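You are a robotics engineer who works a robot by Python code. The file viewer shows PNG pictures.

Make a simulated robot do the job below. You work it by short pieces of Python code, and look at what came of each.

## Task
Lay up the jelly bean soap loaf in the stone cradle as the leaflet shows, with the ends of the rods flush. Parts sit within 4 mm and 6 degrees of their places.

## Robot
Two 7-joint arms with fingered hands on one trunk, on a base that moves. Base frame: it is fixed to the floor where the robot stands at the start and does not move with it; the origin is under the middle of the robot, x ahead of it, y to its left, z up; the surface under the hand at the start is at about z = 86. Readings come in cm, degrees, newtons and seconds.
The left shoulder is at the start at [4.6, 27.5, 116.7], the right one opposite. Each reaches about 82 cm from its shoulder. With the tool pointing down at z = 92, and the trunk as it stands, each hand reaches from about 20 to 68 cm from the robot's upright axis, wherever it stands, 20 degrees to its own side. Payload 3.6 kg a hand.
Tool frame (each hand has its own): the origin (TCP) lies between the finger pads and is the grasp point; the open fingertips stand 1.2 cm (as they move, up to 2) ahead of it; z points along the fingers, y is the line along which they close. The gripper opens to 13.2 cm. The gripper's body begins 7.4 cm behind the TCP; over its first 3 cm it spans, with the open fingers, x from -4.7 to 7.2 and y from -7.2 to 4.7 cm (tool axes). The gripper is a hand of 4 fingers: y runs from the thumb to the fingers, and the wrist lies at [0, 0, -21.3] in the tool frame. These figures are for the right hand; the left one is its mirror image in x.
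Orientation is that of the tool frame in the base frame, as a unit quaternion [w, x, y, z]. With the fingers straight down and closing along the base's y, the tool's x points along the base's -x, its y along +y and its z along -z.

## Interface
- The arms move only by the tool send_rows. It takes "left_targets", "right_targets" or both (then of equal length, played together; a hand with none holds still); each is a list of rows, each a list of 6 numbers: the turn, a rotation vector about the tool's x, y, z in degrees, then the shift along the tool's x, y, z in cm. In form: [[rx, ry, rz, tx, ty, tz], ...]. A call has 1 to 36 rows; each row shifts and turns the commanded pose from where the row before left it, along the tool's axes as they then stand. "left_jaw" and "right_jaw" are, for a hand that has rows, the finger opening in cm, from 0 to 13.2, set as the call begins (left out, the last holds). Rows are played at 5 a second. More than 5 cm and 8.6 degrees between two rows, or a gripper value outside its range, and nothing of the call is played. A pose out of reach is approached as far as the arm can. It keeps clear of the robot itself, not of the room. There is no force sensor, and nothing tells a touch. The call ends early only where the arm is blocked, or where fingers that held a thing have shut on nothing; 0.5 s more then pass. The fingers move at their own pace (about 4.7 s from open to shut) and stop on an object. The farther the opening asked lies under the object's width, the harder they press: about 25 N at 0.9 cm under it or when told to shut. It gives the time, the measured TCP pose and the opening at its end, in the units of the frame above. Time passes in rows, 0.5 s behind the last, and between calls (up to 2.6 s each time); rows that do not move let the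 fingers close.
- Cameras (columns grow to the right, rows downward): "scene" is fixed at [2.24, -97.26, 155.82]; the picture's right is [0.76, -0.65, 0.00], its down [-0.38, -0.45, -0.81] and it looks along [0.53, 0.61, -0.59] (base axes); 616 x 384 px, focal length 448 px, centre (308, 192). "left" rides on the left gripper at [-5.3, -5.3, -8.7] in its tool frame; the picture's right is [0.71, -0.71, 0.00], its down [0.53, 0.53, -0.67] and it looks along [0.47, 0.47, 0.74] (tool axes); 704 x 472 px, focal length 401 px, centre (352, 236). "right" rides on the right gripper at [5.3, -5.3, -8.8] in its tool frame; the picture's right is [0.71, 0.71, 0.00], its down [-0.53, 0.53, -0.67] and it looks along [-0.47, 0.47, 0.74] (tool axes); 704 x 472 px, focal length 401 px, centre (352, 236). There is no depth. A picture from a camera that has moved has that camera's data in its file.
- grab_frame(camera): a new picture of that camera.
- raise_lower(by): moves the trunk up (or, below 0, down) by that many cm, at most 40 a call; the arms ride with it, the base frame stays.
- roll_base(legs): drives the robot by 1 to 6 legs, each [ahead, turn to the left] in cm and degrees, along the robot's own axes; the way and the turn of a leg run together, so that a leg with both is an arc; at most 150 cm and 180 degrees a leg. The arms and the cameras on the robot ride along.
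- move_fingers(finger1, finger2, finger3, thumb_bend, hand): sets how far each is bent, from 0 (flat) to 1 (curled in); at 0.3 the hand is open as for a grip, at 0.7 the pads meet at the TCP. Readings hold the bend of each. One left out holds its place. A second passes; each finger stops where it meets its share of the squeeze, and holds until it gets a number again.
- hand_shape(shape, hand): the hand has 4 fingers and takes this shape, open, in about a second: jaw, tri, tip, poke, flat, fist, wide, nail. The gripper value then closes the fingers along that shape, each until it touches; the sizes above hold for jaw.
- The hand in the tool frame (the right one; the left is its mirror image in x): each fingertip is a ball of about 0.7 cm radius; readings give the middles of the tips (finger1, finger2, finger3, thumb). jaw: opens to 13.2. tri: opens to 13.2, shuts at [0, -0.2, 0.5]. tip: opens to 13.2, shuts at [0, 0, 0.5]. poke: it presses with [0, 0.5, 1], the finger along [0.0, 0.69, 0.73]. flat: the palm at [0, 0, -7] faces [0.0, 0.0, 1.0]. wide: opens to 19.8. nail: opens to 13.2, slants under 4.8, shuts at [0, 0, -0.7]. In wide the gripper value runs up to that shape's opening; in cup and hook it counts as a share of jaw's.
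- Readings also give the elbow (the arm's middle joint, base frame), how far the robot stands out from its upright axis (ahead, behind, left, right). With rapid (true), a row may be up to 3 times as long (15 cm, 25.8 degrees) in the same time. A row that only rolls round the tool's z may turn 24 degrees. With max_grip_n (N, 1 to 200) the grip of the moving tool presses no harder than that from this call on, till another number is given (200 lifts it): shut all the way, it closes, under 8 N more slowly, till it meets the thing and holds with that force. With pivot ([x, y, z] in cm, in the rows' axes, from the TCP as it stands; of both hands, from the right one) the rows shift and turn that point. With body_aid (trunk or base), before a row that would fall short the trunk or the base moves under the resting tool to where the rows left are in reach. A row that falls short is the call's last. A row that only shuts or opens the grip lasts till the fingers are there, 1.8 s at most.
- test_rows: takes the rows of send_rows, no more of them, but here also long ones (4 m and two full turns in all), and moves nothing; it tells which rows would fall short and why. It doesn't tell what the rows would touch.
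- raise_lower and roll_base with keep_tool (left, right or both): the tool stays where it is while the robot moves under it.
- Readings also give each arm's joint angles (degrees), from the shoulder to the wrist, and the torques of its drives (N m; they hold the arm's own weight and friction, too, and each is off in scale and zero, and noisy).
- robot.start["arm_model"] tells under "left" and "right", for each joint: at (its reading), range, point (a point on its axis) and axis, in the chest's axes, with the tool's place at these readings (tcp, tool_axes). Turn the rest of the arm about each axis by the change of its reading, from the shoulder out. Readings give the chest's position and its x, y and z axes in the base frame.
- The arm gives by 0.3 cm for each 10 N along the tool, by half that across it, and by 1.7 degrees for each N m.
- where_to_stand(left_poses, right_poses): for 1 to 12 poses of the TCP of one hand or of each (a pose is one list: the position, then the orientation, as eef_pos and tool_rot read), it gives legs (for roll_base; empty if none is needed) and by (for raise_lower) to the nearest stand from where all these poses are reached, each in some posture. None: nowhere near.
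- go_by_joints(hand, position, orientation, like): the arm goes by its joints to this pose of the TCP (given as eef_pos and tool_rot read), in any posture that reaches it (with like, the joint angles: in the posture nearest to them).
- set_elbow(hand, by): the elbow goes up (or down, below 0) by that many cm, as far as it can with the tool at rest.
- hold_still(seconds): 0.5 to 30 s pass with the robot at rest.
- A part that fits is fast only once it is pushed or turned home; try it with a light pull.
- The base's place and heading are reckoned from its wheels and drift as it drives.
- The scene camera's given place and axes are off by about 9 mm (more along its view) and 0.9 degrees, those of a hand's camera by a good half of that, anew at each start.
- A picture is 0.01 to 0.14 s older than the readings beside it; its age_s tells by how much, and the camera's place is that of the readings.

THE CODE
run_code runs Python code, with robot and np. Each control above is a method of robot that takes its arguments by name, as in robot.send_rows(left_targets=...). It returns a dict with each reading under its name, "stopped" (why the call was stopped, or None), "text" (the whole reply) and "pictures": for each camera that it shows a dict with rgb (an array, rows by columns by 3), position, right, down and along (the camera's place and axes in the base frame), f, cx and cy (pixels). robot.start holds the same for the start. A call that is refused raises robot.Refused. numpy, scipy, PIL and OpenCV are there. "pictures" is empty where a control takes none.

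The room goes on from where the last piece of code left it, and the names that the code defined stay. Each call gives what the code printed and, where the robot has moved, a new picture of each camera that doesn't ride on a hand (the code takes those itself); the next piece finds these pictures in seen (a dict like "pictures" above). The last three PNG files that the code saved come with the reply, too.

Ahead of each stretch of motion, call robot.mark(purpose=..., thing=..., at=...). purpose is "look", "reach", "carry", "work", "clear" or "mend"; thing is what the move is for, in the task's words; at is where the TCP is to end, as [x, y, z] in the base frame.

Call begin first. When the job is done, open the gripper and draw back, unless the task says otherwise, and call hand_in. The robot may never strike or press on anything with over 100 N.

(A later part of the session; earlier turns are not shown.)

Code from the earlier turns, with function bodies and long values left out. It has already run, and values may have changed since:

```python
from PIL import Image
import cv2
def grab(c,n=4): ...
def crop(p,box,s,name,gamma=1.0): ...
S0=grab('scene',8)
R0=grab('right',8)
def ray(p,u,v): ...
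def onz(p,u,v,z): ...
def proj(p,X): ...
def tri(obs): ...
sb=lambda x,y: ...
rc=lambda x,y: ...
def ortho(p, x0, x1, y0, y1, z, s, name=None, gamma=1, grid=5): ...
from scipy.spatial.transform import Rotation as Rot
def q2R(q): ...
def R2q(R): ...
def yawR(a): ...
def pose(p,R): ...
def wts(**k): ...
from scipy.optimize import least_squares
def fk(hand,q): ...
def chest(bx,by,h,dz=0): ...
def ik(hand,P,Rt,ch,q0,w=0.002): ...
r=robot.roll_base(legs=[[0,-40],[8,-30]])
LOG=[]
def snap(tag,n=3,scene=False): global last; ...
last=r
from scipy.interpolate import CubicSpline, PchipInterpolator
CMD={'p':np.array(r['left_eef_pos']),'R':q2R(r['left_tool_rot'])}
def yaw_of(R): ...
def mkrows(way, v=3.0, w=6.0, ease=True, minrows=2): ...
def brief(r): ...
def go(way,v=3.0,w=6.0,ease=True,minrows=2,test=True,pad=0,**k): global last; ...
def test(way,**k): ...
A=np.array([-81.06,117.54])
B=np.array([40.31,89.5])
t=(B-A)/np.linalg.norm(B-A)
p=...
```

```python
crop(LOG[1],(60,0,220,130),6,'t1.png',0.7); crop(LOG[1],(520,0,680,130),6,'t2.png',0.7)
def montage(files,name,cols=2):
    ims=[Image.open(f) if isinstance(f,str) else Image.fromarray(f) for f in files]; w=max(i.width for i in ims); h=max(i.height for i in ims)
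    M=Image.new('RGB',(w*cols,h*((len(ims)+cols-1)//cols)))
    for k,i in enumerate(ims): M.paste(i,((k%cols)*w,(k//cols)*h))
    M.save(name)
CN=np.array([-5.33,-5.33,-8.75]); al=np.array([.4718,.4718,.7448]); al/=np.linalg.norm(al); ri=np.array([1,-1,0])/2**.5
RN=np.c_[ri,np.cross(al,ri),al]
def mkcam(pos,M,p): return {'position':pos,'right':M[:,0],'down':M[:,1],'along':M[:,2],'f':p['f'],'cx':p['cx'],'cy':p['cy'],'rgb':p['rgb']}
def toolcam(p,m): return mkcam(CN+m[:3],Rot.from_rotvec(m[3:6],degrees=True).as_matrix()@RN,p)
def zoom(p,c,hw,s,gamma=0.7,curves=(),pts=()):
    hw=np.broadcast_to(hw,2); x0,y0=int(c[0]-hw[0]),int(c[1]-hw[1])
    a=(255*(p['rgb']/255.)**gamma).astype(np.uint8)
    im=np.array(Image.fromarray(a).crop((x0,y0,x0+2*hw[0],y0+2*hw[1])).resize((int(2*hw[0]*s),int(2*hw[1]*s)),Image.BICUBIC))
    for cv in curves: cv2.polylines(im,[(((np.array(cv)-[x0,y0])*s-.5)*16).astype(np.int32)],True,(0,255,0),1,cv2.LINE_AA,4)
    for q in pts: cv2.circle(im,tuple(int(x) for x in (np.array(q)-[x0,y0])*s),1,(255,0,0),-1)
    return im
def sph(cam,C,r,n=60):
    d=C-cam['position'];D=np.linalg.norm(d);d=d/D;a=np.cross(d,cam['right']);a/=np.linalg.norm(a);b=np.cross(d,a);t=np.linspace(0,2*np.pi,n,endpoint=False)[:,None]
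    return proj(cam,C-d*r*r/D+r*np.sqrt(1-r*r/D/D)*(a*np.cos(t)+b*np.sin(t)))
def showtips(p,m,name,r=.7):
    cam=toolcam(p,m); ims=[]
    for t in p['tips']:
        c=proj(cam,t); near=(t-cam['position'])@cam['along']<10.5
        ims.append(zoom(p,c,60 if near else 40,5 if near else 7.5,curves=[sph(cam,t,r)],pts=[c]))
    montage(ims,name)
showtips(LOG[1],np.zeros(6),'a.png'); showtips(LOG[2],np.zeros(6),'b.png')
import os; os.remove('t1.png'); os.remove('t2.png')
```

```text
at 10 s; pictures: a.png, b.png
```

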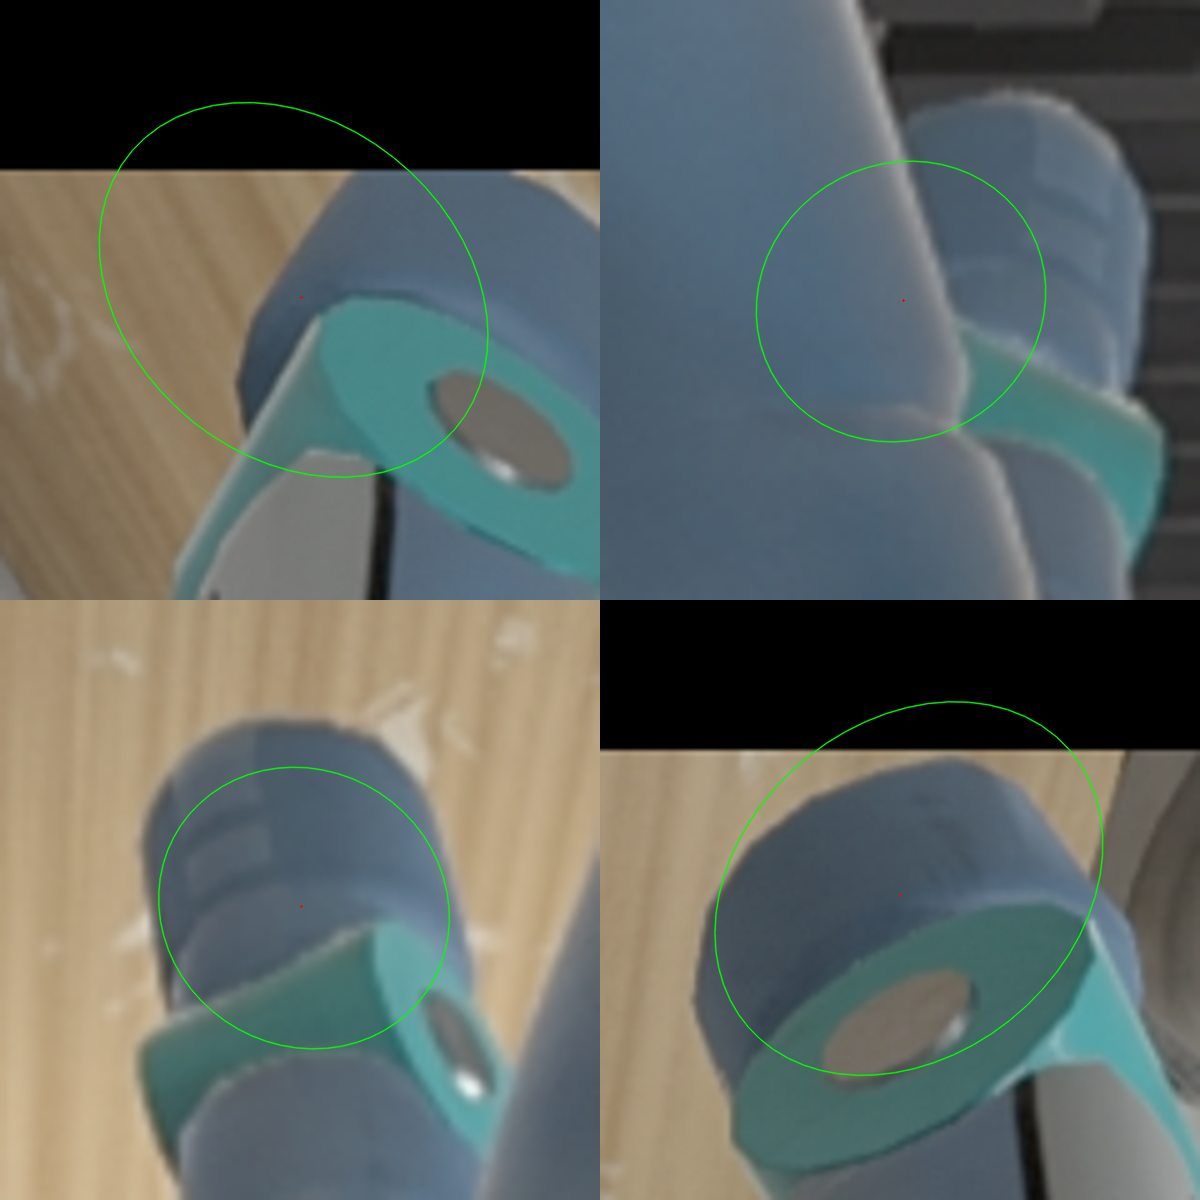

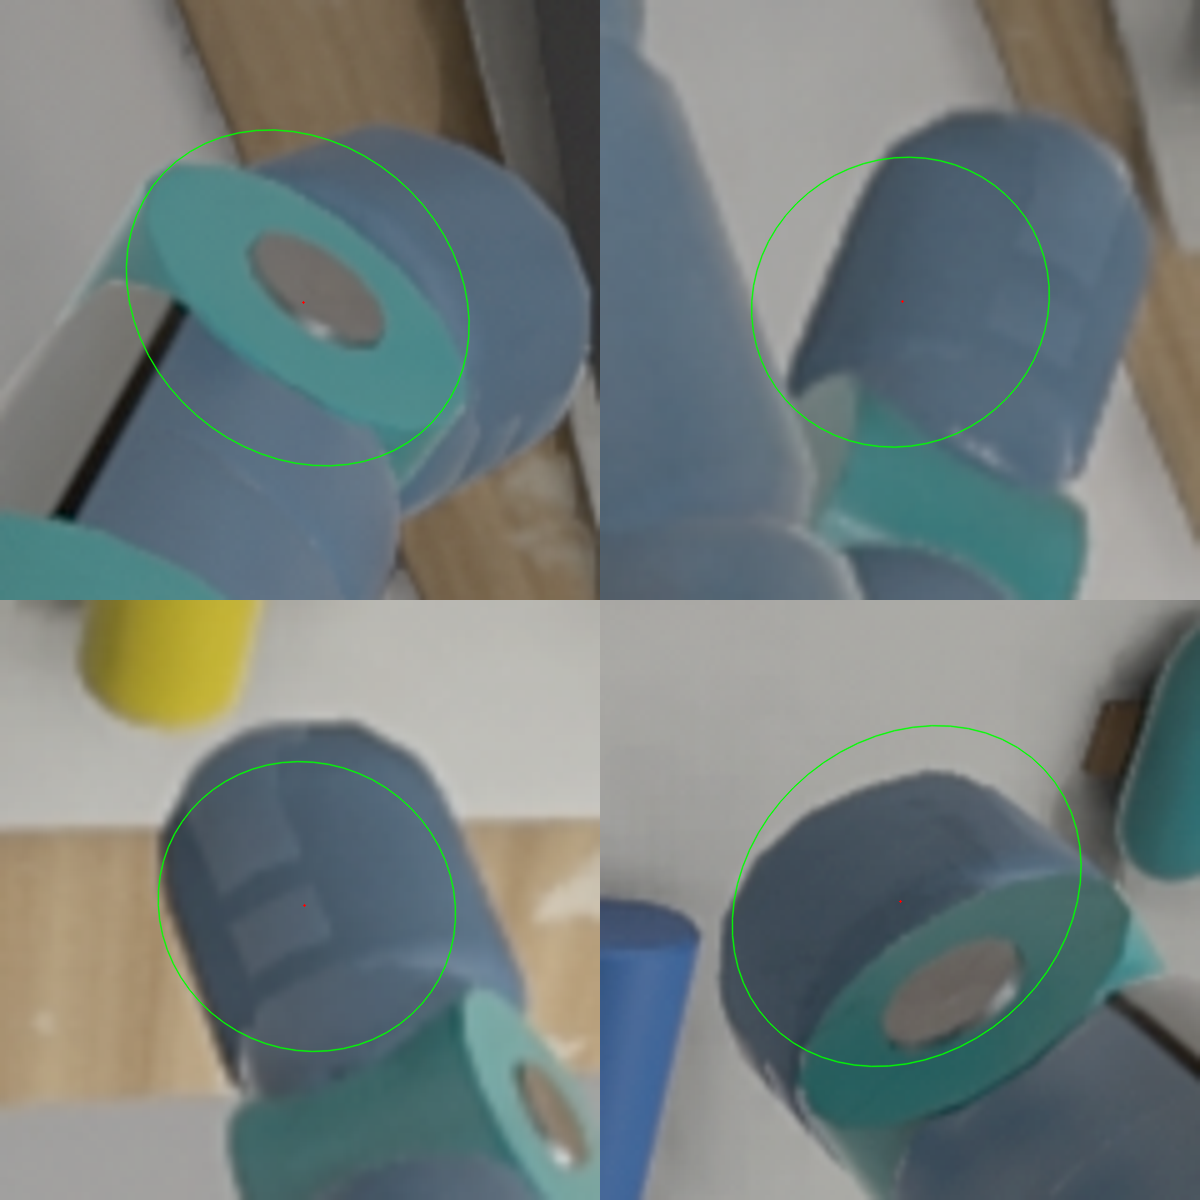

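```python
def tippts(p,lists,m=np.zeros(6)):
    cam=toolcam(p,m); out=[]
    for k,(t,L) in enumerate(zip(p['tips'],lists)):
        c=proj(cam,t); near=(t-cam['position'])@cam['along']<10.5; hw,s=(60,5) if near else (40,7.5)
        o=np.array([int(c[0]-hw),int(c[1]-hw)])
        if len(L): out.append((t,o+(np.array(L)-[600*(k%2),600*(k//2)])/s))
    return out
TIPS=tippts(LOG[1],[[(350,176),(520,175),(560,198),(595,226)],[(930,112),(970,98),(1020,91),(1070,108),(1115,150),(1146,215)],[(142,840),(165,780),(215,735),(280,718),(350,726),(400,755),(428,800)],[(708,915),(745,850),(810,798),(880,772),(950,758),(1005,782)]])+\
 tippts(LOG[2],[[(330,138),(385,126),(450,143),(515,180),(565,235),(590,300),(570,385)],[(885,150),(935,116),(985,108),(1060,120),(1120,165),(1150,235)],[(160,850),(185,785),(225,745),(290,724),(355,722),(425,768)],[(720,940),(750,865),(810,812),(880,783),(935,771),(985,790)]])
def tipres(m,r,dt):
    cam=toolcam(LOG[0],m); res=[]
    for (t,uv),e in zip(TIPS,dt):
        for u,v in uv:
            o,d=ray(cam,u,v); res.append(np.linalg.norm(np.cross(t+e-o,d))-r)
    return np.array(res)
s=least_squares(lambda x:np.r_[tipres(x[:6],x[6],x[7:].reshape(-1,3))/.03,x[:3]/.5,x[3:6]/.4,(x[6]-.72)/.05,x[7:]/.04],np.r_[np.zeros(6),.7,np.zeros(3*len(TIPS))])
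print(s.x[:7].round(3).tolist(),np.sqrt(np.diag(np.linalg.inv(s.jac.T@s.jac)))[:7])
MM=s.x[:6].copy()
def toolpose(p):
    M=np.c_[p['right'],p['down'],p['along']]; R=Rot.from_matrix(M@RN.T).as_matrix(); return p['position']-R@CN,R
def cal(p,m=None,e=None):
    if m is None: m=MM
    if e is None: e=p.get('e',np.zeros(6))
    t,R=toolpose(p); t=t+e[:3]; R=Rot.from_rotvec(e[3:],degrees=True).as_matrix()@R
    return mkcam(t+R@(CN+m[:3]),R@Rot.from_rotvec(m[3:6],degrees=True).as_matrix()@RN,p)
def adj(p,e):
    M=Rot.from_matrix(np.c_[p['right'],p['down'],p['along']]).as_matrix()
    return mkcam(p['position']+e[:3],Rot.from_rotvec(e[3:],degrees=True).as_matrix()@M,p)
def woodmask(p):
    h=cv2.cvtColor(cv2.GaussianBlur(p['rgb'],(3,3),0),cv2.COLOR_RGB2HSV)
    m=((h[...,0]>=11)&(h[...,0]<=22)&(h[...,1]>65)&(h[...,1]<165)&(h[...,2]>70)).astype(np.uint8)
    m=cv2.morphologyEx(m,cv2.MORPH_OPEN,np.ones((3,3)));m=cv2.morphologyEx(m,cv2.MORPH_CLOSE,cv2.getStructuringElement(cv2.MORPH_ELLIPSE,(21,21) if p['f']<420 else (9,9)))
    return cv2.erode(m,np.ones((3,3)))
def patch(cam,img,X,hw,s=16):
    g=np.arange(-int(hw*s),int(hw*s)+1)/s; A,B=np.meshgrid(g,g)
    W=np.stack([X[0]+A,X[1]+B,np.full_like(A,X[2])],-1); uv=(proj(cam,W)-.5).astype(np.float32)
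    return cv2.remap(img,uv[...,0],uv[...,1],cv2.INTER_CUBIC)
def visible(cam,mask,X,hw):
    if (X-cam['position'])@cam['along']<3: return False
    return patch(cam,mask,X,hw,5).min()>0
def match(c0,i0,c1,i1,X,hw=1.1,srch=1.0,s=16):
    T=patch(c0,i0,X,hw,s); I=patch(c1,i1,X,hw+srch,s)
    r0=np.linalg.norm(X-c0['position'])/c0['f']*s; r1=np.linalg.norm(X-c1['position'])/c1['f']*s
    if r1>r0*1.1: T=cv2.GaussianBlur(T,(0,0),.7*np.sqrt(r1*r1-r0*r0))
    C=cv2.matchTemplate(I,T,cv2.TM_CCOEFF_NORMED); j,i=np.unravel_index(C.argmax(),C.shape)
    if min(i,j)<1 or i>C.shape[1]-2 or j>C.shape[0]-2: return None,0
    yy,xx=np.mgrid[-1:2,-1:2]; xx=xx.ravel();yy=yy.ravel()
    k=np.linalg.lstsq(np.c_[xx*xx,xx*yy,yy*yy,xx,yy,np.ones(9)],C[j-1:j+2,i-1:i+2].ravel(),rcond=None)[0]
    d=np.linalg.solve([[2*k[0],k[1]],[k[1],2*k[2]]],-k[3:5])
    if np.abs(d).max()>1.2: return None,0
    o=(C.shape[0]-1)/2
    return proj(c1,X+[(i+d[0]-o)/s,(j+d[1]-o)/s,0]),C[j,i]
def feat(p):
    a=p['rgb'].astype(np.float32); return a[...,2]-0.55*a[...,0]
def tracks(cams,z,srch=1.0,thr=.8):
    Ms=[woodmask(c) for c in cams]; Is=[feat(c) for c in cams]; cand=[]
    for k,(c,m,i) in enumerate(zip(cams,Ms,Is)):
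        if c['f']>420 or m.sum()<200: continue
        g=cv2.goodFeaturesToTrack(cv2.GaussianBlur(i,(0,0),1.2),60,0.03,8,mask=cv2.erode(m,np.ones((13,13))),blockSize=7)
        if g is None: continue
        for u,v in g[:,0]:
            X=onz(c,u+.5,v+.5,z)
            if visible(c,m,X,1.1) and patch(c,i,X,1.1).std()>2.5: cand.append((np.linalg.norm(X-c['position']),k,X))
    cand.sort(key=lambda a:a[0]); T=[]; used=[]
    for _,k,X in cand:
        if any(np.linalg.norm(X-U)<1.5 for U in used): continue
        used.append(X); obs=[(k,proj(cams[k],X))]
        for j,c in enumerate(cams):
            if j!=k and visible(c,Ms[j],X,1.1):
                uv,sc=match(cams[k],Is[k],c,Is[j],X,srch=srch)
                if sc>thr: obs.append((j,uv))
        if len(obs)>1: T.append(obs)
    return T
# rough scene pose from a few named points
c0,c1,c2=[cal(p) for p in LOG]
named=[(onz(c1,845/2,256/2,86.3),sb(372,940)[1:]),(onz(c1,822/2,719/2,86.3),(130+356/4,499/4)),(onz(c2,549/2,686/2,86),sb(648,94)[1:]),(onz(c0,909/2,763/2,86),(130+84/4,532/4)),(onz(c0,714/2,182/2,88),(230+289/9,205+446/9)),(onz(c0,759/2,281/2,88),(230+134/9,205+314/9))]
s=least_squares(lambda e:np.r_[np.concatenate([proj(adj(S0,e),X)-uv for X,uv in named]),e[:3]/.8,e[3:]/.8],np.zeros(6)); ES=s.x; print(ES,s.fun)
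SC=LOG[2]['scene']
T=tracks([adj(SC,ES)]+[cal(p) for p in LOG],86.0); print(len(T),np.bincount([k for o in T for k,_ in o]))
```

```text
[-0.453, -0.038, -0.625, -0.072, -0.261, -0.41, 0.768] [0.06 0.06 0.06 0.27 0.27 0.15 0.01]
[ 0.82  0.96 -0.05 -0.8   0.35 -0.64] [-0.17  0.61 -0.12  0.91 -0.28  0.2   0.65 -0.25 -0.07 -0.33 -0.   -1.01
  1.03  1.2  -0.06 -1.    0.44 -0.8 ]
57 [53 54 38  4]
at 10 s; pictures: none, as the robot has not moved
```

```python
from scipy import ndimage as ndi
RODS={'red':[75.9,-5.5,72],'orange':[66.4,-16.5,72],'yellow':[74,8.8,72],'green':[79.8,6.8,72],'blue':[70.2,-3.8,72],'purple':[72.1,-18.2,72]}
BEANS={'pink':[60,-15,73],'teal':[62.6,-6.3,73],'ybean':[68,11,73]}
RP=np.array([87.2,.9,5.2]); BP=np.array([87.1,.75,2.6])
DIRS=np.array([[np.cos(a),np.sin(a)] for a in np.linspace(0,2*np.pi,24,endpoint=False)])
def axisv(yaw,pit=0): return np.array([np.cos(np.radians(yaw))*np.cos(np.radians(pit)),np.sin(np.radians(yaw))*np.cos(np.radians(pit)),np.sin(np.radians(pit))])
TT=np.linspace(0,2*np.pi,48,endpoint=False)[:,None]
def rodpts(cam,C,a,r,L):
    b=np.cross(a,[0,0,1.]);b/=np.linalg.norm(b);c=np.cross(a,b); ring=r*(b*np.cos(TT)+c*np.sin(TT))
    return proj(cam,np.r_[C+a*L/2+ring,C-a*L/2+ring])
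def beanpts(cam,C,a,r,L): return np.r_[sph(cam,C+a*(L/2-r),r,48),sph(cam,C-a*(L/2-r),r,48)]
def objpts(cam,name,x=None,rp=None,bp=None):
    if name in RODS:
        x=RODS[name] if x is None else x; q=RP if rp is None else rp; return rodpts(cam,np.array([x[0],x[1],q[0]]),axisv(x[2]),q[1],q[2])
    x=BEANS[name] if x is None else x; q=BP if bp is None else bp; return beanpts(cam,np.array([x[0],x[1],q[0]]),axisv(x[2]),q[1],q[2])
def hull(uv): return cv2.convexHull(uv.astype(np.float32))[:,0]
def seg(p,uv,pad=7):
    x0,y0=np.floor(uv.min(0)-pad).astype(int).clip(0); x1,y1=np.ceil(uv.max(0)+pad).astype(int)
    a=cv2.resize(p['rgb'][y0:y1,x0:x1].astype(np.float32),None,fx=4,fy=4,interpolation=cv2.INTER_CUBIC)
    bg=np.median(np.r_[a[0],a[-1],a[:,0],a[:,-1]],0); a=a/bg*bg.mean()
    ch=a-a.mean(2,keepdims=True); c=((uv.mean(0)-[x0,y0])*4).astype(int)
    ref=np.median(ch[c[1]-8:c[1]+8,c[0]-8:c[0]+8].reshape(-1,3),0); s=ch@ref/(ref@ref)
    m=(s>.5*ndi.maximum_filter(s,17))&(s>.25); lab,n=ndi.label(m); m=ndi.binary_fill_holes(lab==np.argmax(np.bincount(lab.ravel())[1:])+1)
    yy,xx=np.nonzero(m); return hull(np.c_[xx+.5,yy+.5]/4+[x0,y0])
VIS={-1:['red','orange','yellow','green','blue','purple','pink','teal','ybean'],0:['orange','yellow','green','blue','pink','teal','ybean'],1:['red','orange','yellow','green','blue','purple','pink','teal','ybean'],2:['red','blue','green','yellow','teal','ybean']}
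def getcam(k): return adj(SC,ES) if k<0 else cal(LOG[k])
SIL=[];ims=[]
for k,ns in VIS.items():
    for n in ns:
        c=getcam(k); uv=objpts(c,n); h=seg(c,uv,5); SIL.append((k,n,h)); 
        hw=int(np.ptp(uv,axis=0).max()/2+8); ims.append(zoom(c,uv.mean(0),hw,100/hw,curves=[h]))
montage(ims,'a.png',7)
TR=[[(k-1,uv) for k,uv in o] for o in T]; ZT=86.0; BIAS=np.zeros(2)
PTS=[]  # free 3D points: list of [(view,uv),...]
def BA(views=None):
    global MM,ES,ZT,RP,BP,BIAS
    views=sorted({k for o in TR+PTS for k,_ in o if k>=0}|{k for k,_,_ in SIL if k>=0}); names=list(RODS)+list(BEANS)
    x0=np.r_[MM,.75,ES,ZT,RP,BP,BIAS,np.concatenate([{**RODS,**BEANS}[n] for n in names]),np.concatenate([LOG[k].get('e',np.zeros(6)) for k in views])]
    nv=22+3*len(names)
    ti=np.array([i for i,o in enumerate(TR) for _ in o]); tk=np.array([k for o in TR for k,_ in o]); tu=np.array([uv for o in TR for _,uv in o])
    tt=np.array([t for t,uv in TIPS for _ in uv]); tuv=np.concatenate([uv for _,uv in TIPS])
    def rays(c,uv):
        d=c['along']+np.outer((uv[:,0]-c['cx'])/c['f'],c['right'])+np.outer((uv[:,1]-c['cy'])/c['f'],c['down']); return d/np.linalg.norm(d,axis=1,keepdims=True)
    def f(x,parts=False):
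        cams={-1:adj(SC,x[7:13])}
        for j,k in enumerate(views): cams[k]=cal(LOG[k],x[:6],x[nv+6*j:nv+6*j+6])
        X=np.zeros((len(ti),3)); w=np.zeros(len(ti))
        for k,c in cams.items():
            I=tk==k
            if I.any(): d=rays(c,tu[I]); l=(x[13]-c['position'][2])/d[:,2]; X[I]=c['position']+d*l[:,None]; w[I]=(d[:,2]/l)**2
        Xm=np.stack([np.bincount(ti,w*X[:,a])/np.bincount(ti,w) for a in range(3)],1); r1=np.zeros((len(ti),2))
        for k,c in cams.items():
            I=tk==k; r1[I]=proj(c,Xm[ti[I]])-tu[I]
        r2=[]
        for k,n,h in SIL:
            j=22+3*names.index(n); uv=objpts(cams[k],n,x[j:j+3],x[14:17],x[17:20]); r2.append((uv@DIRS.T).max(0)+x[20+(k<0)]-(h@DIRS.T).max(0))
        r2=np.array(r2); tc=toolcam(LOG[0],x[:6]); r3=np.linalg.norm(np.cross(tt-tc['position'],rays(tc,tuv)),axis=1)-x[6]
        r4=[np.zeros(2)]
        for o in PTS:
            A=np.zeros((3,3));b=np.zeros(3)
            for k,uv in o:
                oo,d=ray(cams[k],*uv);M=(np.eye(3)-np.outer(d,d))/((oo[2]-88)/d[2])**2;A+=M;b+=M@oo
            Xp=np.linalg.solve(A,b); r4+=[proj(cams[k],Xp)-uv for k,uv in o]
        r4=np.array(r4); E=x[nv:].reshape(-1,6)
        if parts: return r1,r2,r3,r4
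        return np.r_[r1.ravel()/.5,r2.ravel()/1.0,r3/.06,r4.ravel()/.6,x[:3]/.5,x[3:6]/.4,(x[6]-.73)/.05,x[7:10]/1.,x[10:13]/1.,(x[13]-86)/1,x[20:22]/.5,E[:,:3].ravel()/.04,E[:,3:].ravel()/.08]
    s=least_squares(f,x0,loss='soft_l1',f_scale=2,max_nfev=15,x_scale='jac'); x=s.x; sd=np.sqrt(np.diag(np.linalg.inv(s.jac.T@s.jac)))
    MM=x[:6];ES=x[7:13];ZT=x[13];RP=x[14:17];BP=x[17:20];BIAS=x[20:22]
    for i,n in enumerate(names): (RODS if n in RODS else BEANS)[n]=x[22+3*i:25+3*i]
    for j,k in enumerate(views): LOG[k]['e']=x[nv+6*j:nv+6*j+6]; print(k,LOG[k]['e'],end='; ')
    print('\nMM',MM,sd[:6],'tipr',x[6],'\nES',ES,'ZT',ZT,sd[13],'RP',RP,'BP',BP,BIAS,'\n',RODS,BEANS,'\nrms',[float(np.sqrt(np.mean(r**2)).round(3)) for r in f(x,True)])
    return f(x,True)
import time; t0=time.time(); rr=BA(); print(time.time()-t0)
```

```text
0 [-0.01 -0.05 -0.    0.01  0.01 -0.04]; 1 [ 0.01  0.09 -0.    0.02  0.01  0.09]; 2 [-0.01 -0.02  0.01 -0.04  0.01 -0.05]; 
MM [-0.47  0.05 -0.69  0.31 -0.22 -0.51] [0.03 0.03 0.05 0.1  0.12 0.08] tipr 0.7537749060649084 
ES [ 0.68  1.74 -0.64 -0.95  0.11 -0.68] ZT 85.88543006295971 0.08042076618821059 RP [87.69  0.99  5.51] BP [87.4   0.75  2.96] [-0.79 -0.53] 
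 {'red': array([75.94, -5.93, 73.34]), 'orange': array([ 66.41, -16.62,  73.46]), 'yellow': array([73.98,  8.2 , 73.48]), 'green': array([79.7 ,  6.45, 74.01]), 'blue': array([70.21, -4.2 , 73.67]), 'purple': array([ 72.16, -18.36,  73.6 ])} {'pink': array([ 59.94, -15.19,  74.42]), 'teal': array([62.57, -6.57, 73.45]), 'ybean': array([67.8 , 10.6 , 73.26])} 
rms [0.081, 1.278, 0.043, 0.0]
3.776073932647705
at 10 s; pictures: a.png
```

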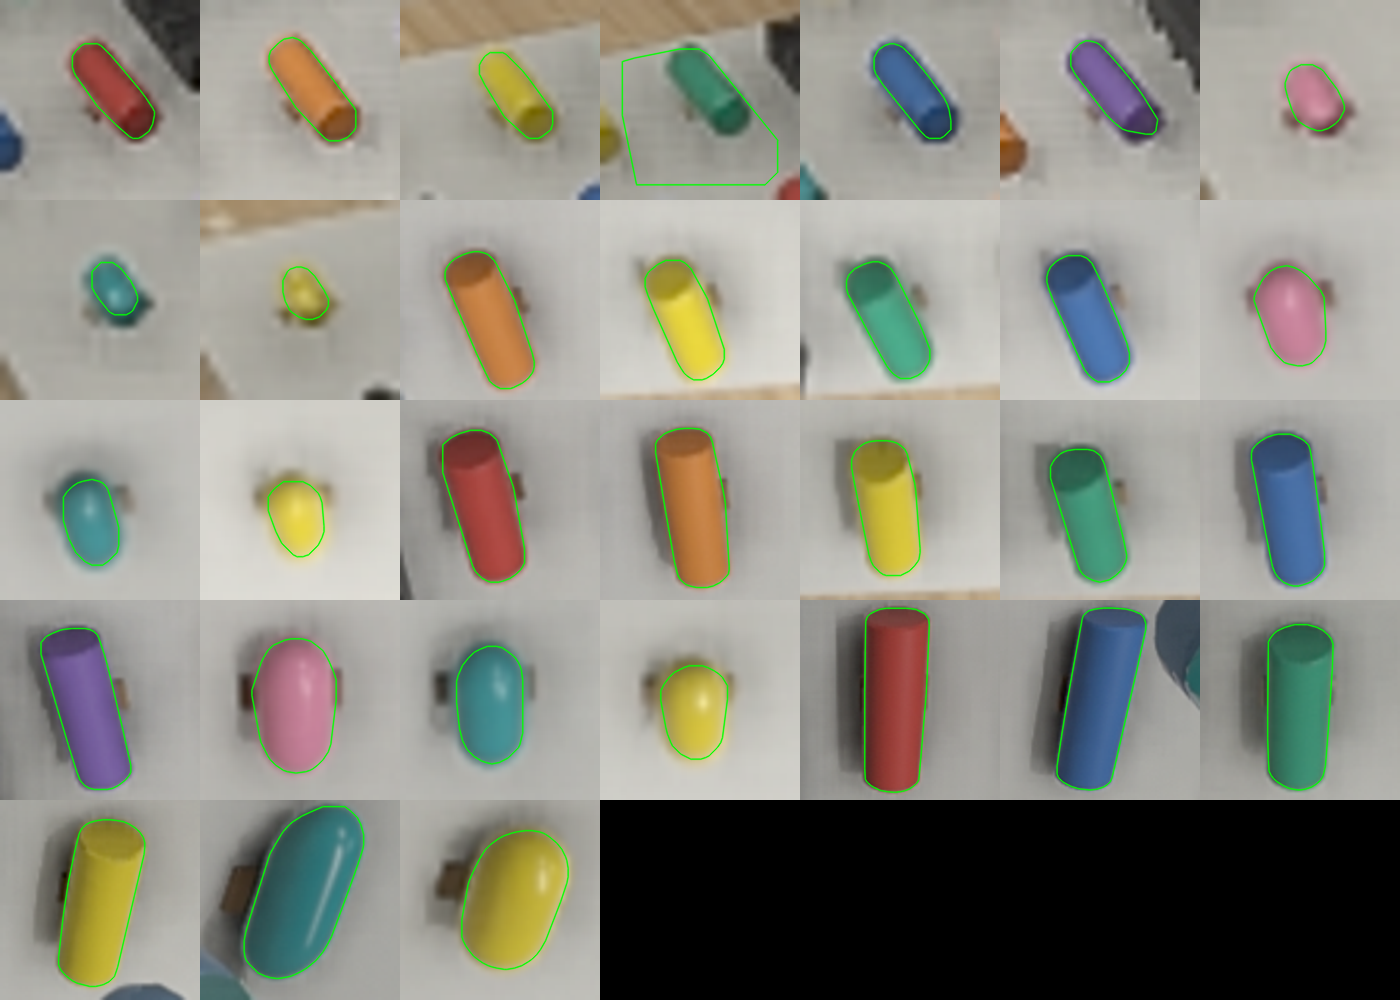

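```python
SIL=[(k,n,h) for k,n,h in SIL if k>0 or (k==0 and n in RODS)]
rr=BA()
crop(LOG[2],(210,60,370,310),6,'a.png',0.45); crop(LOG[1],(170,135,300,375),6,'b.png',0.45); crop(SC,(275,98,365,183),15,'c.png',0.45)
```

```text
0 [-0.01 -0.05 -0.   -0.01  0.01 -0.04]; 1 [ 0.01  0.08 -0.01  0.02  0.02  0.08]; 2 [-0.   -0.02  0.01 -0.02  0.01 -0.05]; 
MM [-0.48  0.05 -0.68  0.31 -0.16 -0.52] [0.03 0.03 0.05 0.1  0.12 0.08] tipr 0.7546003471587399 
ES [ 0.84  1.73 -0.66 -0.91  0.17 -0.62] ZT 85.91088863164038 0.08332725008081358 RP [87.69  0.98  5.52] BP [87.36  0.75  2.98] [-0.77  0.  ] 
 {'red': array([75.94, -5.91, 73.39]), 'orange': array([ 66.39, -16.6 ,  73.5 ]), 'yellow': array([73.97,  8.25, 73.53]), 'green': array([79.71,  6.51, 73.4 ]), 'blue': array([70.2 , -4.17, 73.75]), 'purple': array([ 72.13, -18.36,  73.7 ])} {'pink': array([ 59.93, -15.15,  74.61]), 'teal': array([62.55, -6.53, 74.24]), 'ybean': array([67.78, 10.71, 73.47])} 
rms [0.075, 0.263, 0.043, 0.0]
at 10 s; pictures: a.png, b.png, c.png
```

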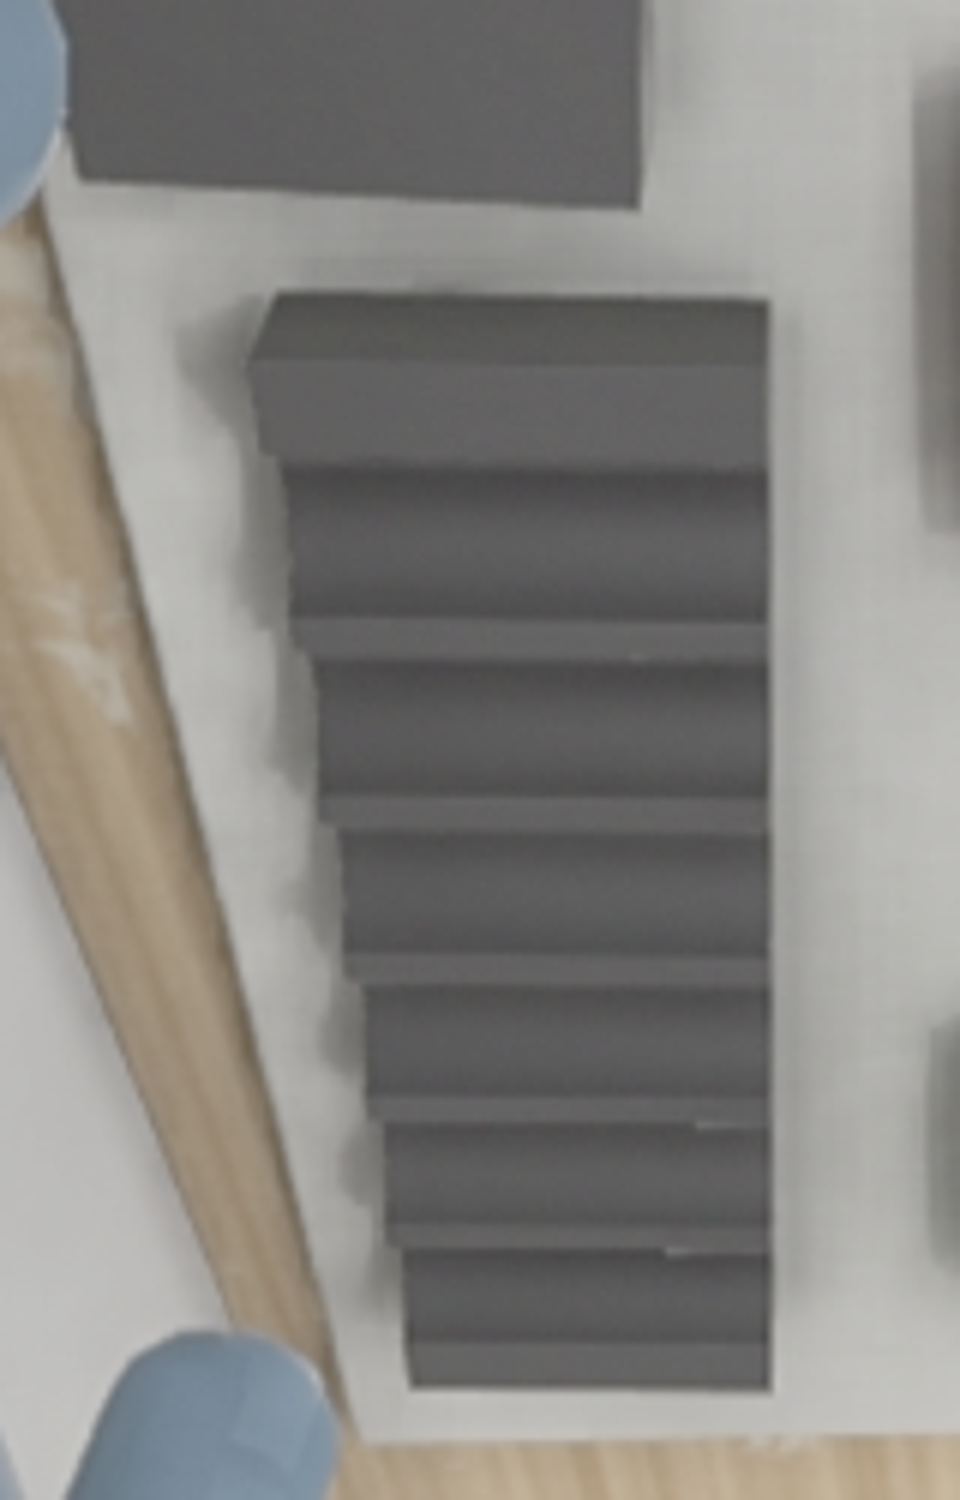

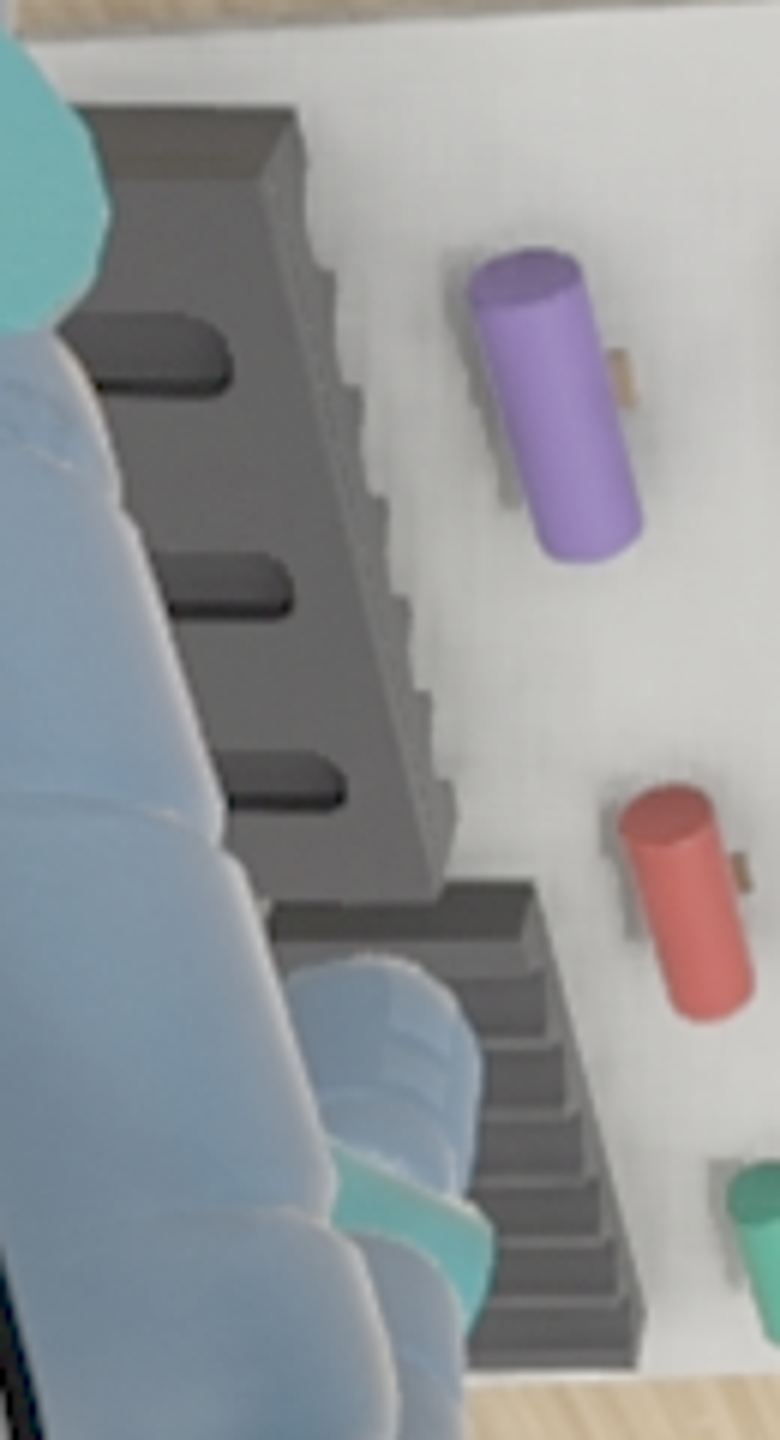

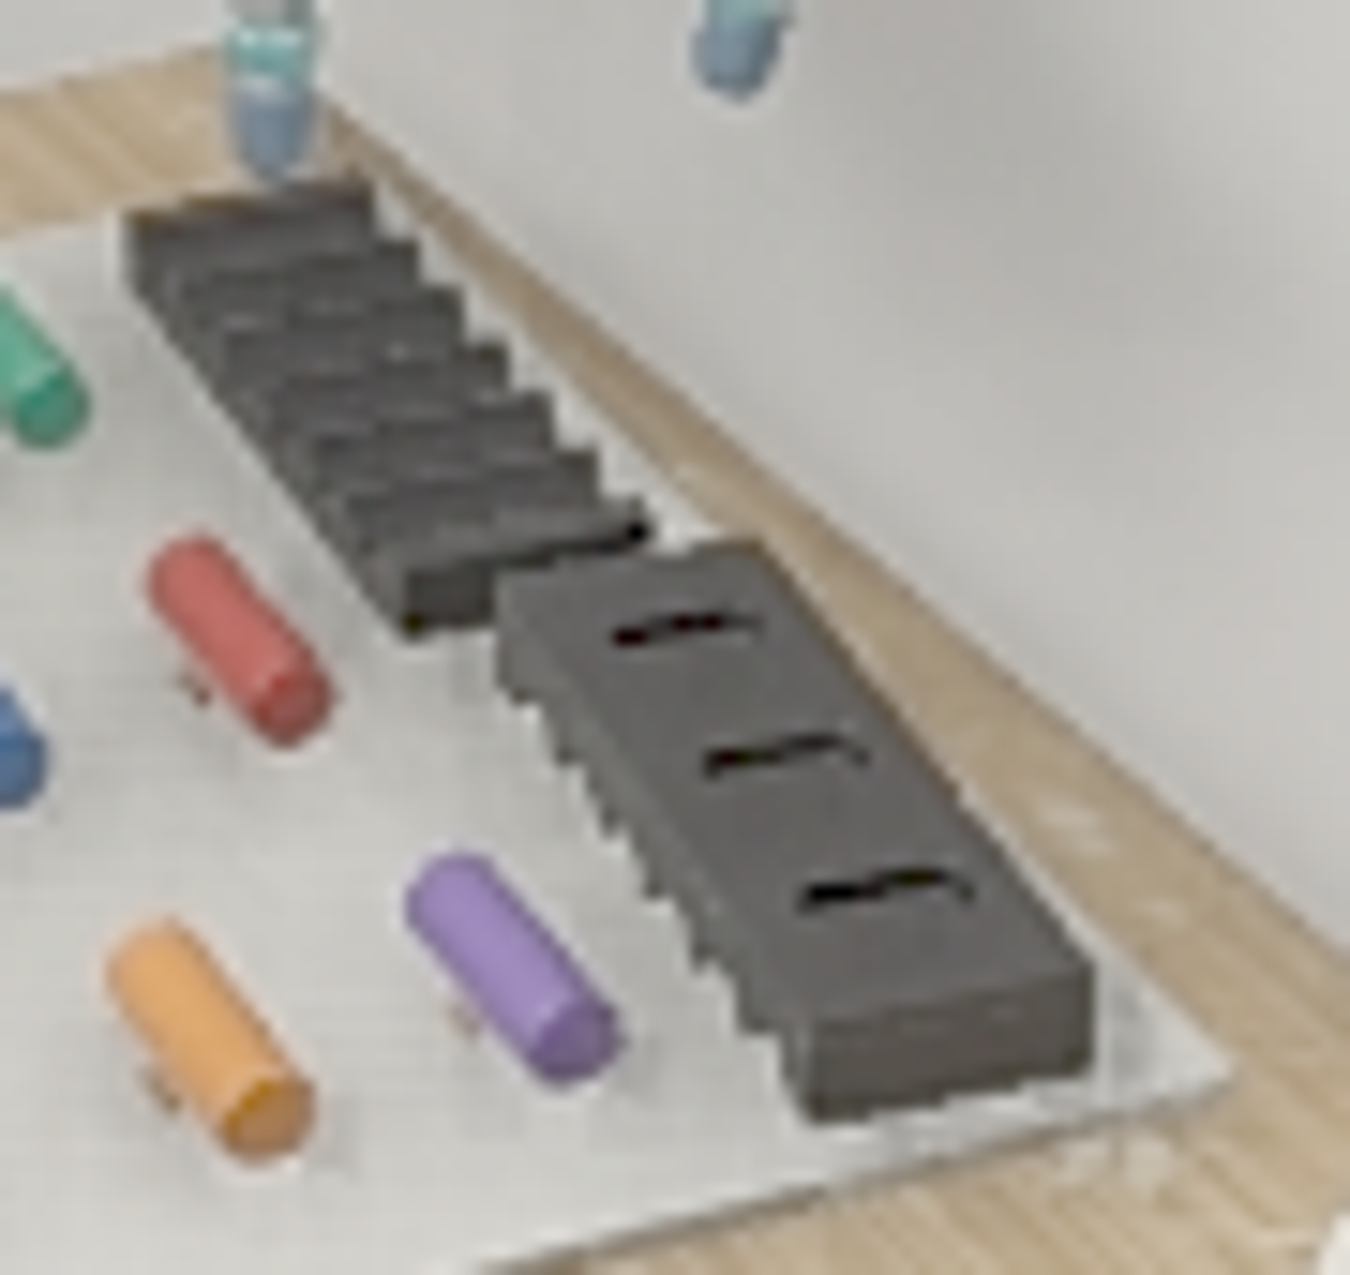

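```python
v2=lambda x,y:(2,np.array([210+x/6,60+y/6])); v1=lambda x,y:(1,np.array([170+x/6,135+y/6])); vs=lambda x,y:(-1,np.array([275+x/15,98+y/15]))
# corner code: (along -1 right end/+1 left end, across -1 near/+1 far, 0 bottom/1 top)
BO=[((-1,1,0),v2(275,293)),((-1,-1,0),v2(768,300)),((-1,1,1),v2(247,360)),((-1,-1,1),v2(768,366)),((1,1,1),v2(411,1388)),((1,-1,1),v2(772,1391)),
((-1,-1,0),v1(533,879)),((-1,-1,1),v1(517,940)),((1,-1,1),v1(637,1366)),((1,-1,0),v1(648,1312)),((-1,-1,0),vs(408,640)),((1,-1,1),vs(124,214)),((1,1,1),vs(366,178))]
TO=[((1,1,1),v2(80,180)),((1,-1,1),v2(639,211)),((-1,-1,0),v1(295,107)),((-1,-1,1),v1(259,181)),((1,-1,1),v1(437,902)),((1,-1,0),v1(459,822)),((-1,-1,0),vs(812,1124)),((-1,1,0),vs(1092,1068)),((-1,1,1),vs(1098,966)),((1,1,1),vs(758,536)),((1,-1,1),vs(496,578))]
def frame(c,yaw):
    a=axisv(yaw); b=axisv(yaw-90); return lambda s,t,z:np.array([c[0],c[1],0])+a*s+b*t+[0,0,z]
def boxres(x):
    L,W,z0=x[:3]; r=[]
    for O,y in [(BO,x[3:7]),(TO,x[7:11])]:
        F=frame(y,y[2]); r+=[proj(getcam(k),F(c[0]*L/2,c[1]*W/2,z0+c[2]*y[3]))-uv for c,(k,uv) in O]
    return np.concatenate(r)
s=least_squares(boxres,[17,5.4,86.3,85,0,70,1.6,79,-18,69,2.5]); print(s.x,s.fun); BX=s.x
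F=frame(BX[3:5],BX[5]); a=axisv(BX[5])
print([round((onz(getcam(2),*v2(600,y)[1],BX[2]+BX[6])-F(0,0,0))@a,2) for y in [364,464,621,659,797,832,956,985,1098,1122,1225,1248,1342,1390]])
print('tray corner',tri([(getcam(2),*v2(360,1443)[1]),(getcam(-1),*vs(368,178)[1])]),onz(getcam(2),*v2(360,1443)[1],BX[2]))
crop(LOG[0],(255,70,395,175),9,'a.png',0.9); crop(SC,(238,212,365,332),11,'b.png',0.9)
```

```text
[ 16.72   5.52  86.77  84.67   0.02  70.58   1.64  79.29 -17.96  68.39
   2.26] [-0.07 -0.01  0.01  0.05  0.11 -0.35 -0.55 -0.09 -0.08 -0.06 -0.03 -0.06
  0.14  0.24  0.51 -0.19  0.32  0.8  -0.01  0.38 -0.32  0.24 -0.05 -0.1
 -0.33 -0.45 -0.02  0.1   0.05 -0.13  0.    0.41 -0.06  0.31 -0.04 -0.24
  0.02 -0.5  -0.13  0.37 -0.01  0.37  0.11  0.2   0.04 -0.16  0.06  0.04]
[np.float64(-8.35), np.float64(-7.17), np.float64(-5.18), np.float64(-4.67), np.float64(-2.69), np.float64(-2.16), np.float64(-0.18), np.float64(0.31), np.float64(2.31), np.float64(2.76), np.float64(4.78), np.float64(5.25), np.float64(7.28), np.float64(8.38)]
tray corner (array([92.98, 10.29, 86.09]), [array([-0.6, -0.5]), array([-0.2, -0.1])]) [92.49  9.66 86.77]
at 10 s; pictures: a.png, b.png
```

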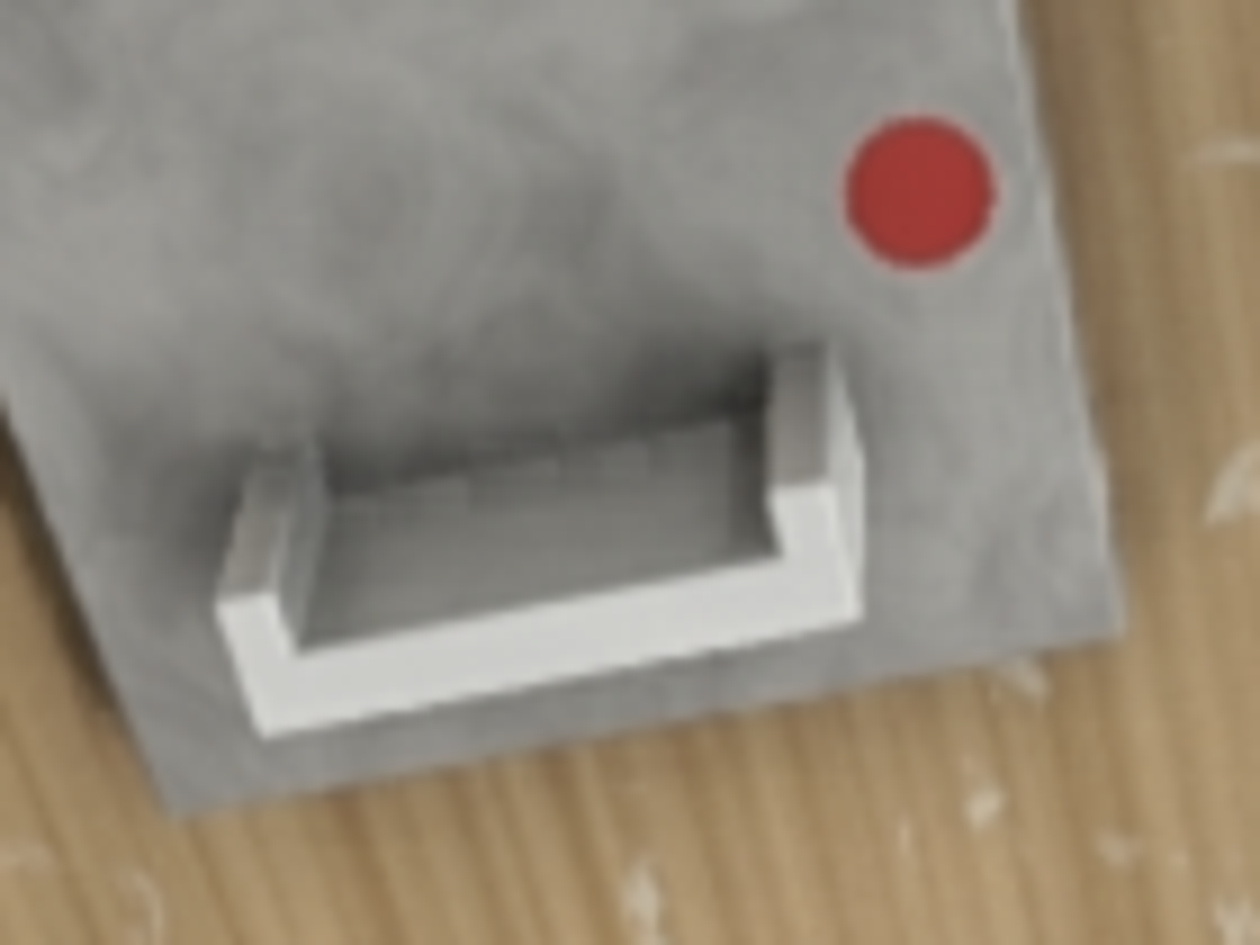

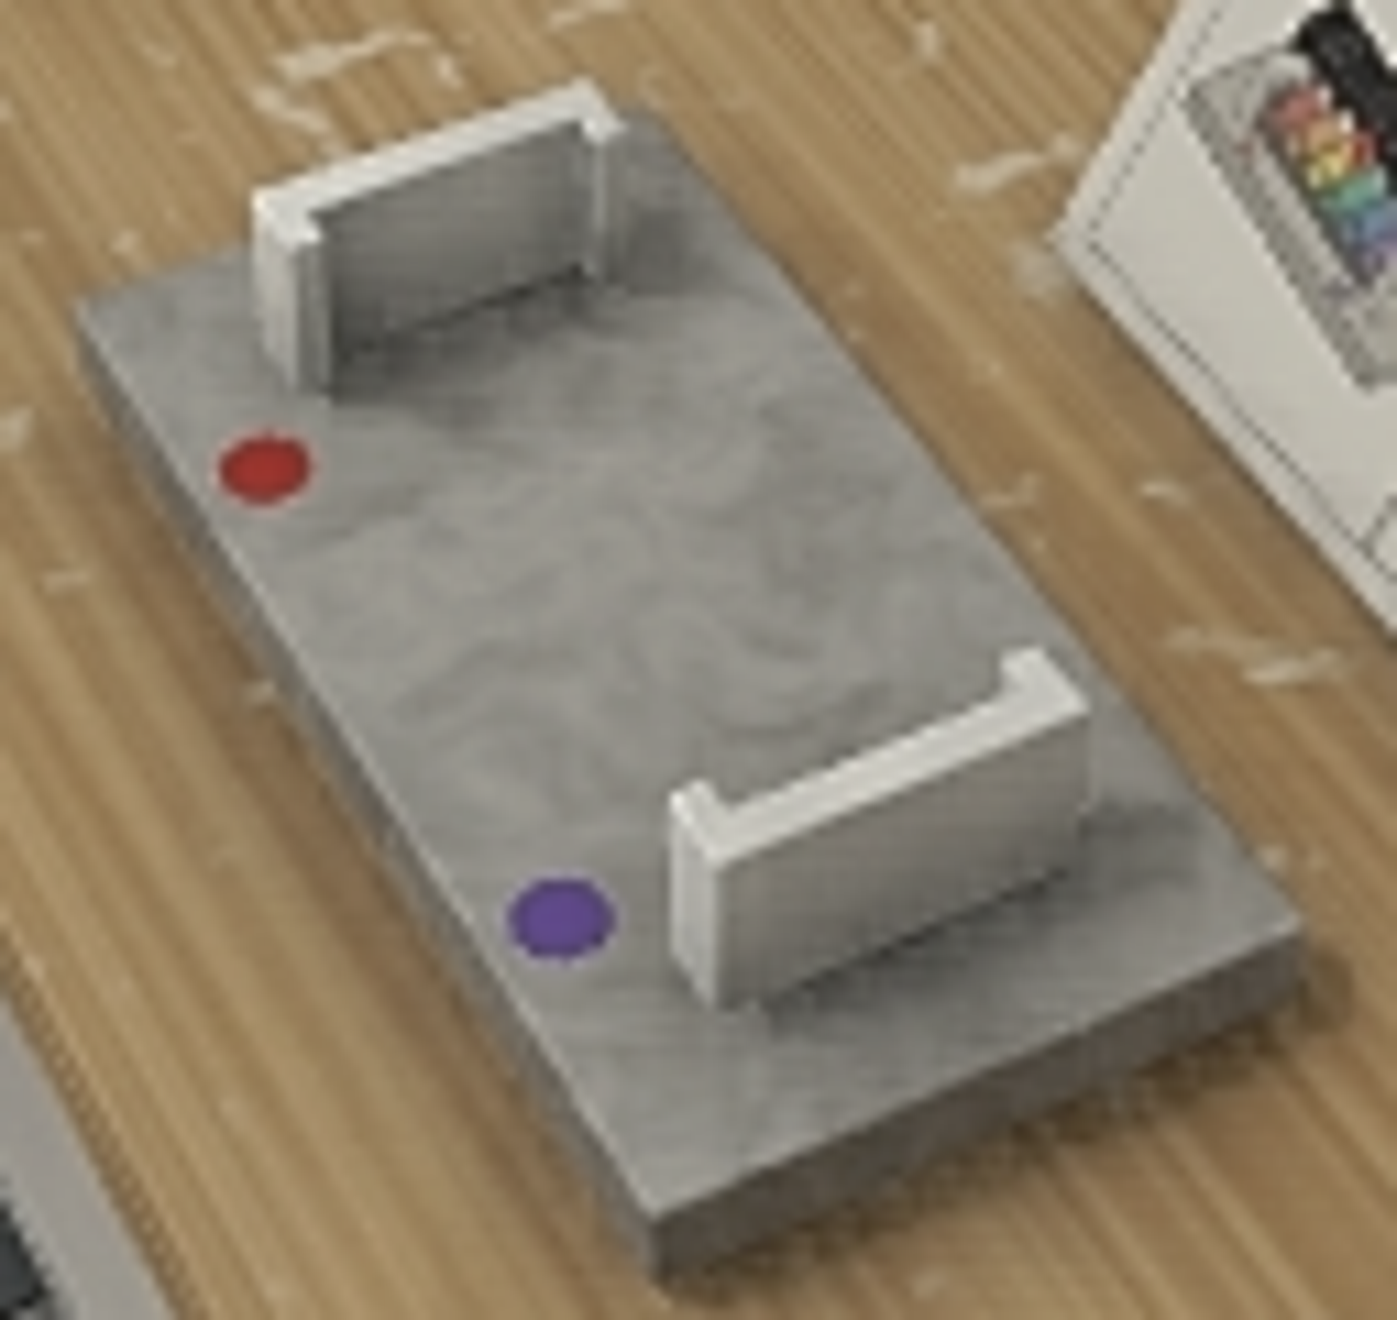

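```python
w0=lambda x,y:(0,np.array([255+x/9,70+y/9])); ws=lambda x,y:(-1,np.array([238+x/11,212+y/11]))
# cradle params
CK=['x','y','yaw','z0','H','Li','Lo','Lt','Wi','Wo','Ls','Ws','ds','dt']
CX=np.array([44,-47.5,78,87.9,4,8.5,9.3,7.7,2.9,3.6,13,6.5,6.3,5.])
CO=[(('Lo',1,'Wo',1,1),w0(262,738)),(('Lo',1,'Wo',-1,1),w0(862,616)),(('Lt',1,'Wo',1,1),w0(217,604)),(('Lt',1,'Wi',1,1),w0(277,592)),(('Li',1,'Wi',1,1),w0(298,657)),(('Li',1,'Wi',-1,1),w0(783,555)),(('Lt',1,'Wi',-1,1),w0(771,490)),(('Lt',1,'Wo',-1,1),w0(832,480)),
(('Lt',1,'Wi',-1,0),w0(770,353)),(('Ls',1,'Ws',1,0),w0(168,820)),(('Ls',1,'Ws',-1,0),w0(1127,634)),(('ds',1,'dt',-1,0),w0(919,192)),
(('Lo',1,'Wo',-1,1),ws(251,194)),(('Lo',1,'Wo',1,1),ws(586,80)),(('Lt',1,'Wo',1,1),ws(627,128)),(('Li',1,'Wi',-1,1),ws(306,213)),(('Li',1,'Wi',1,1),ws(579,117)),(('Lt',1,'Wi',-1,0),ws(331,392)),(('Ls',1,'Ws',-1,0),ws(74,306)),(('ds',1,'dt',-1,0),ws(265,468)),(('ds',-1,'dt',-1,0),ws(561,918)),
(('Lt',-1,'Wo',-1,1),ws(668,796)),(('Lt',-1,'Wi',-1,1),ws(702,779)),(('Li',-1,'Wi',-1,1),ws(728,815)),(('Lo',-1,'Wo',-1,1),ws(719,867)),(('Lo',-1,'Wo',1,1),ws(1092,708)),(('Lt',-1,'Wo',1,1),ws(1035,644)),(('Lt',-1,'Wi',1,1),ws(1001,658)),(('Lo',-1,'Wo',-1,0),ws(714,1012)),(('Ls',-1,'Ws',-1,0),ws(655,1215)),(('Ls',-1,'Ws',1,0),ws(1306,923))]
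def cpt(x,c):
    d=dict(zip(CK,x)); return frame(x,x[2])(d[c[0]]*c[1],d[c[2]]*c[3],d['z0']+c[4]*d['H'])
def fitcradle():
    global CX
    s=least_squares(lambda x:np.concatenate([proj(getcam(k),cpt(x,c))-uv for c,(k,uv) in CO]),CX); CX=s.x; print({k:round(float(v),2) for k,v in zip(CK,CX)},s.fun)
fitcradle()
print(tri([(getcam(1),845/2,256/2),(getcam(0),650/2,481/2),(getcam(-1),*sb(372,938)[1:])]),tri([(getcam(1),822/2,719/2),(getcam(0),715/2,759/2),(getcam(-1),130+356/4,499/4)]))
montage([zoom(LOG[1],[420,130],20,15,1),zoom(LOG[0],[323,242],20,15,1),zoom(SC,[262,192],20,15,1),zoom(LOG[2],[205,30],30,10,1)],'a.png')
```

```text
{'x': 44.34, 'y': -46.0, 'yaw': 77.55, 'z0': 88.07, 'H': 3.88, 'Li': 8.48, 'Lo': 9.4, 'Lt': 7.68, 'Wi': 2.89, 'Wo': 3.61, 'Ls': 12.37, 'Ws': 6.4, 'ds': 6.22, 'dt': 4.96} [ 0.09 -0.32  0.15  0.19 -0.23  0.1  -0.21  0.09 -0.11 -0.26  0.13  0.32
 -0.32  0.4  -0.12  0.11  0.47 -0.82  0.11  0.02 -0.01  0.16 -0.03  0.04
  0.    0.31  0.03  0.13 -0.04  0.34 -0.06  0.06 -0.36  0.24  0.1  -0.44
 -0.23 -0.47  0.05  0.2  -0.01  0.11  0.04 -0.02  0.39  0.1   0.09 -0.25
 -0.17 -0.12 -0.26  0.12  0.15 -0.01  0.    0.06  0.25  0.6  -0.2  -0.31
 -0.03 -0.41]
(array([ 54.36, -20.13,  86.52]), [array([ 0.4, -0.1]), array([-0.6,  0.4]), array([-0.2,  0.2])]) (array([65.83, 17.58, 86.84]), [array([-0. ,  0.1]), array([0.2, 0.1]), array([0.1, 0.1])])
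at 10 s; pictures: a.png
```

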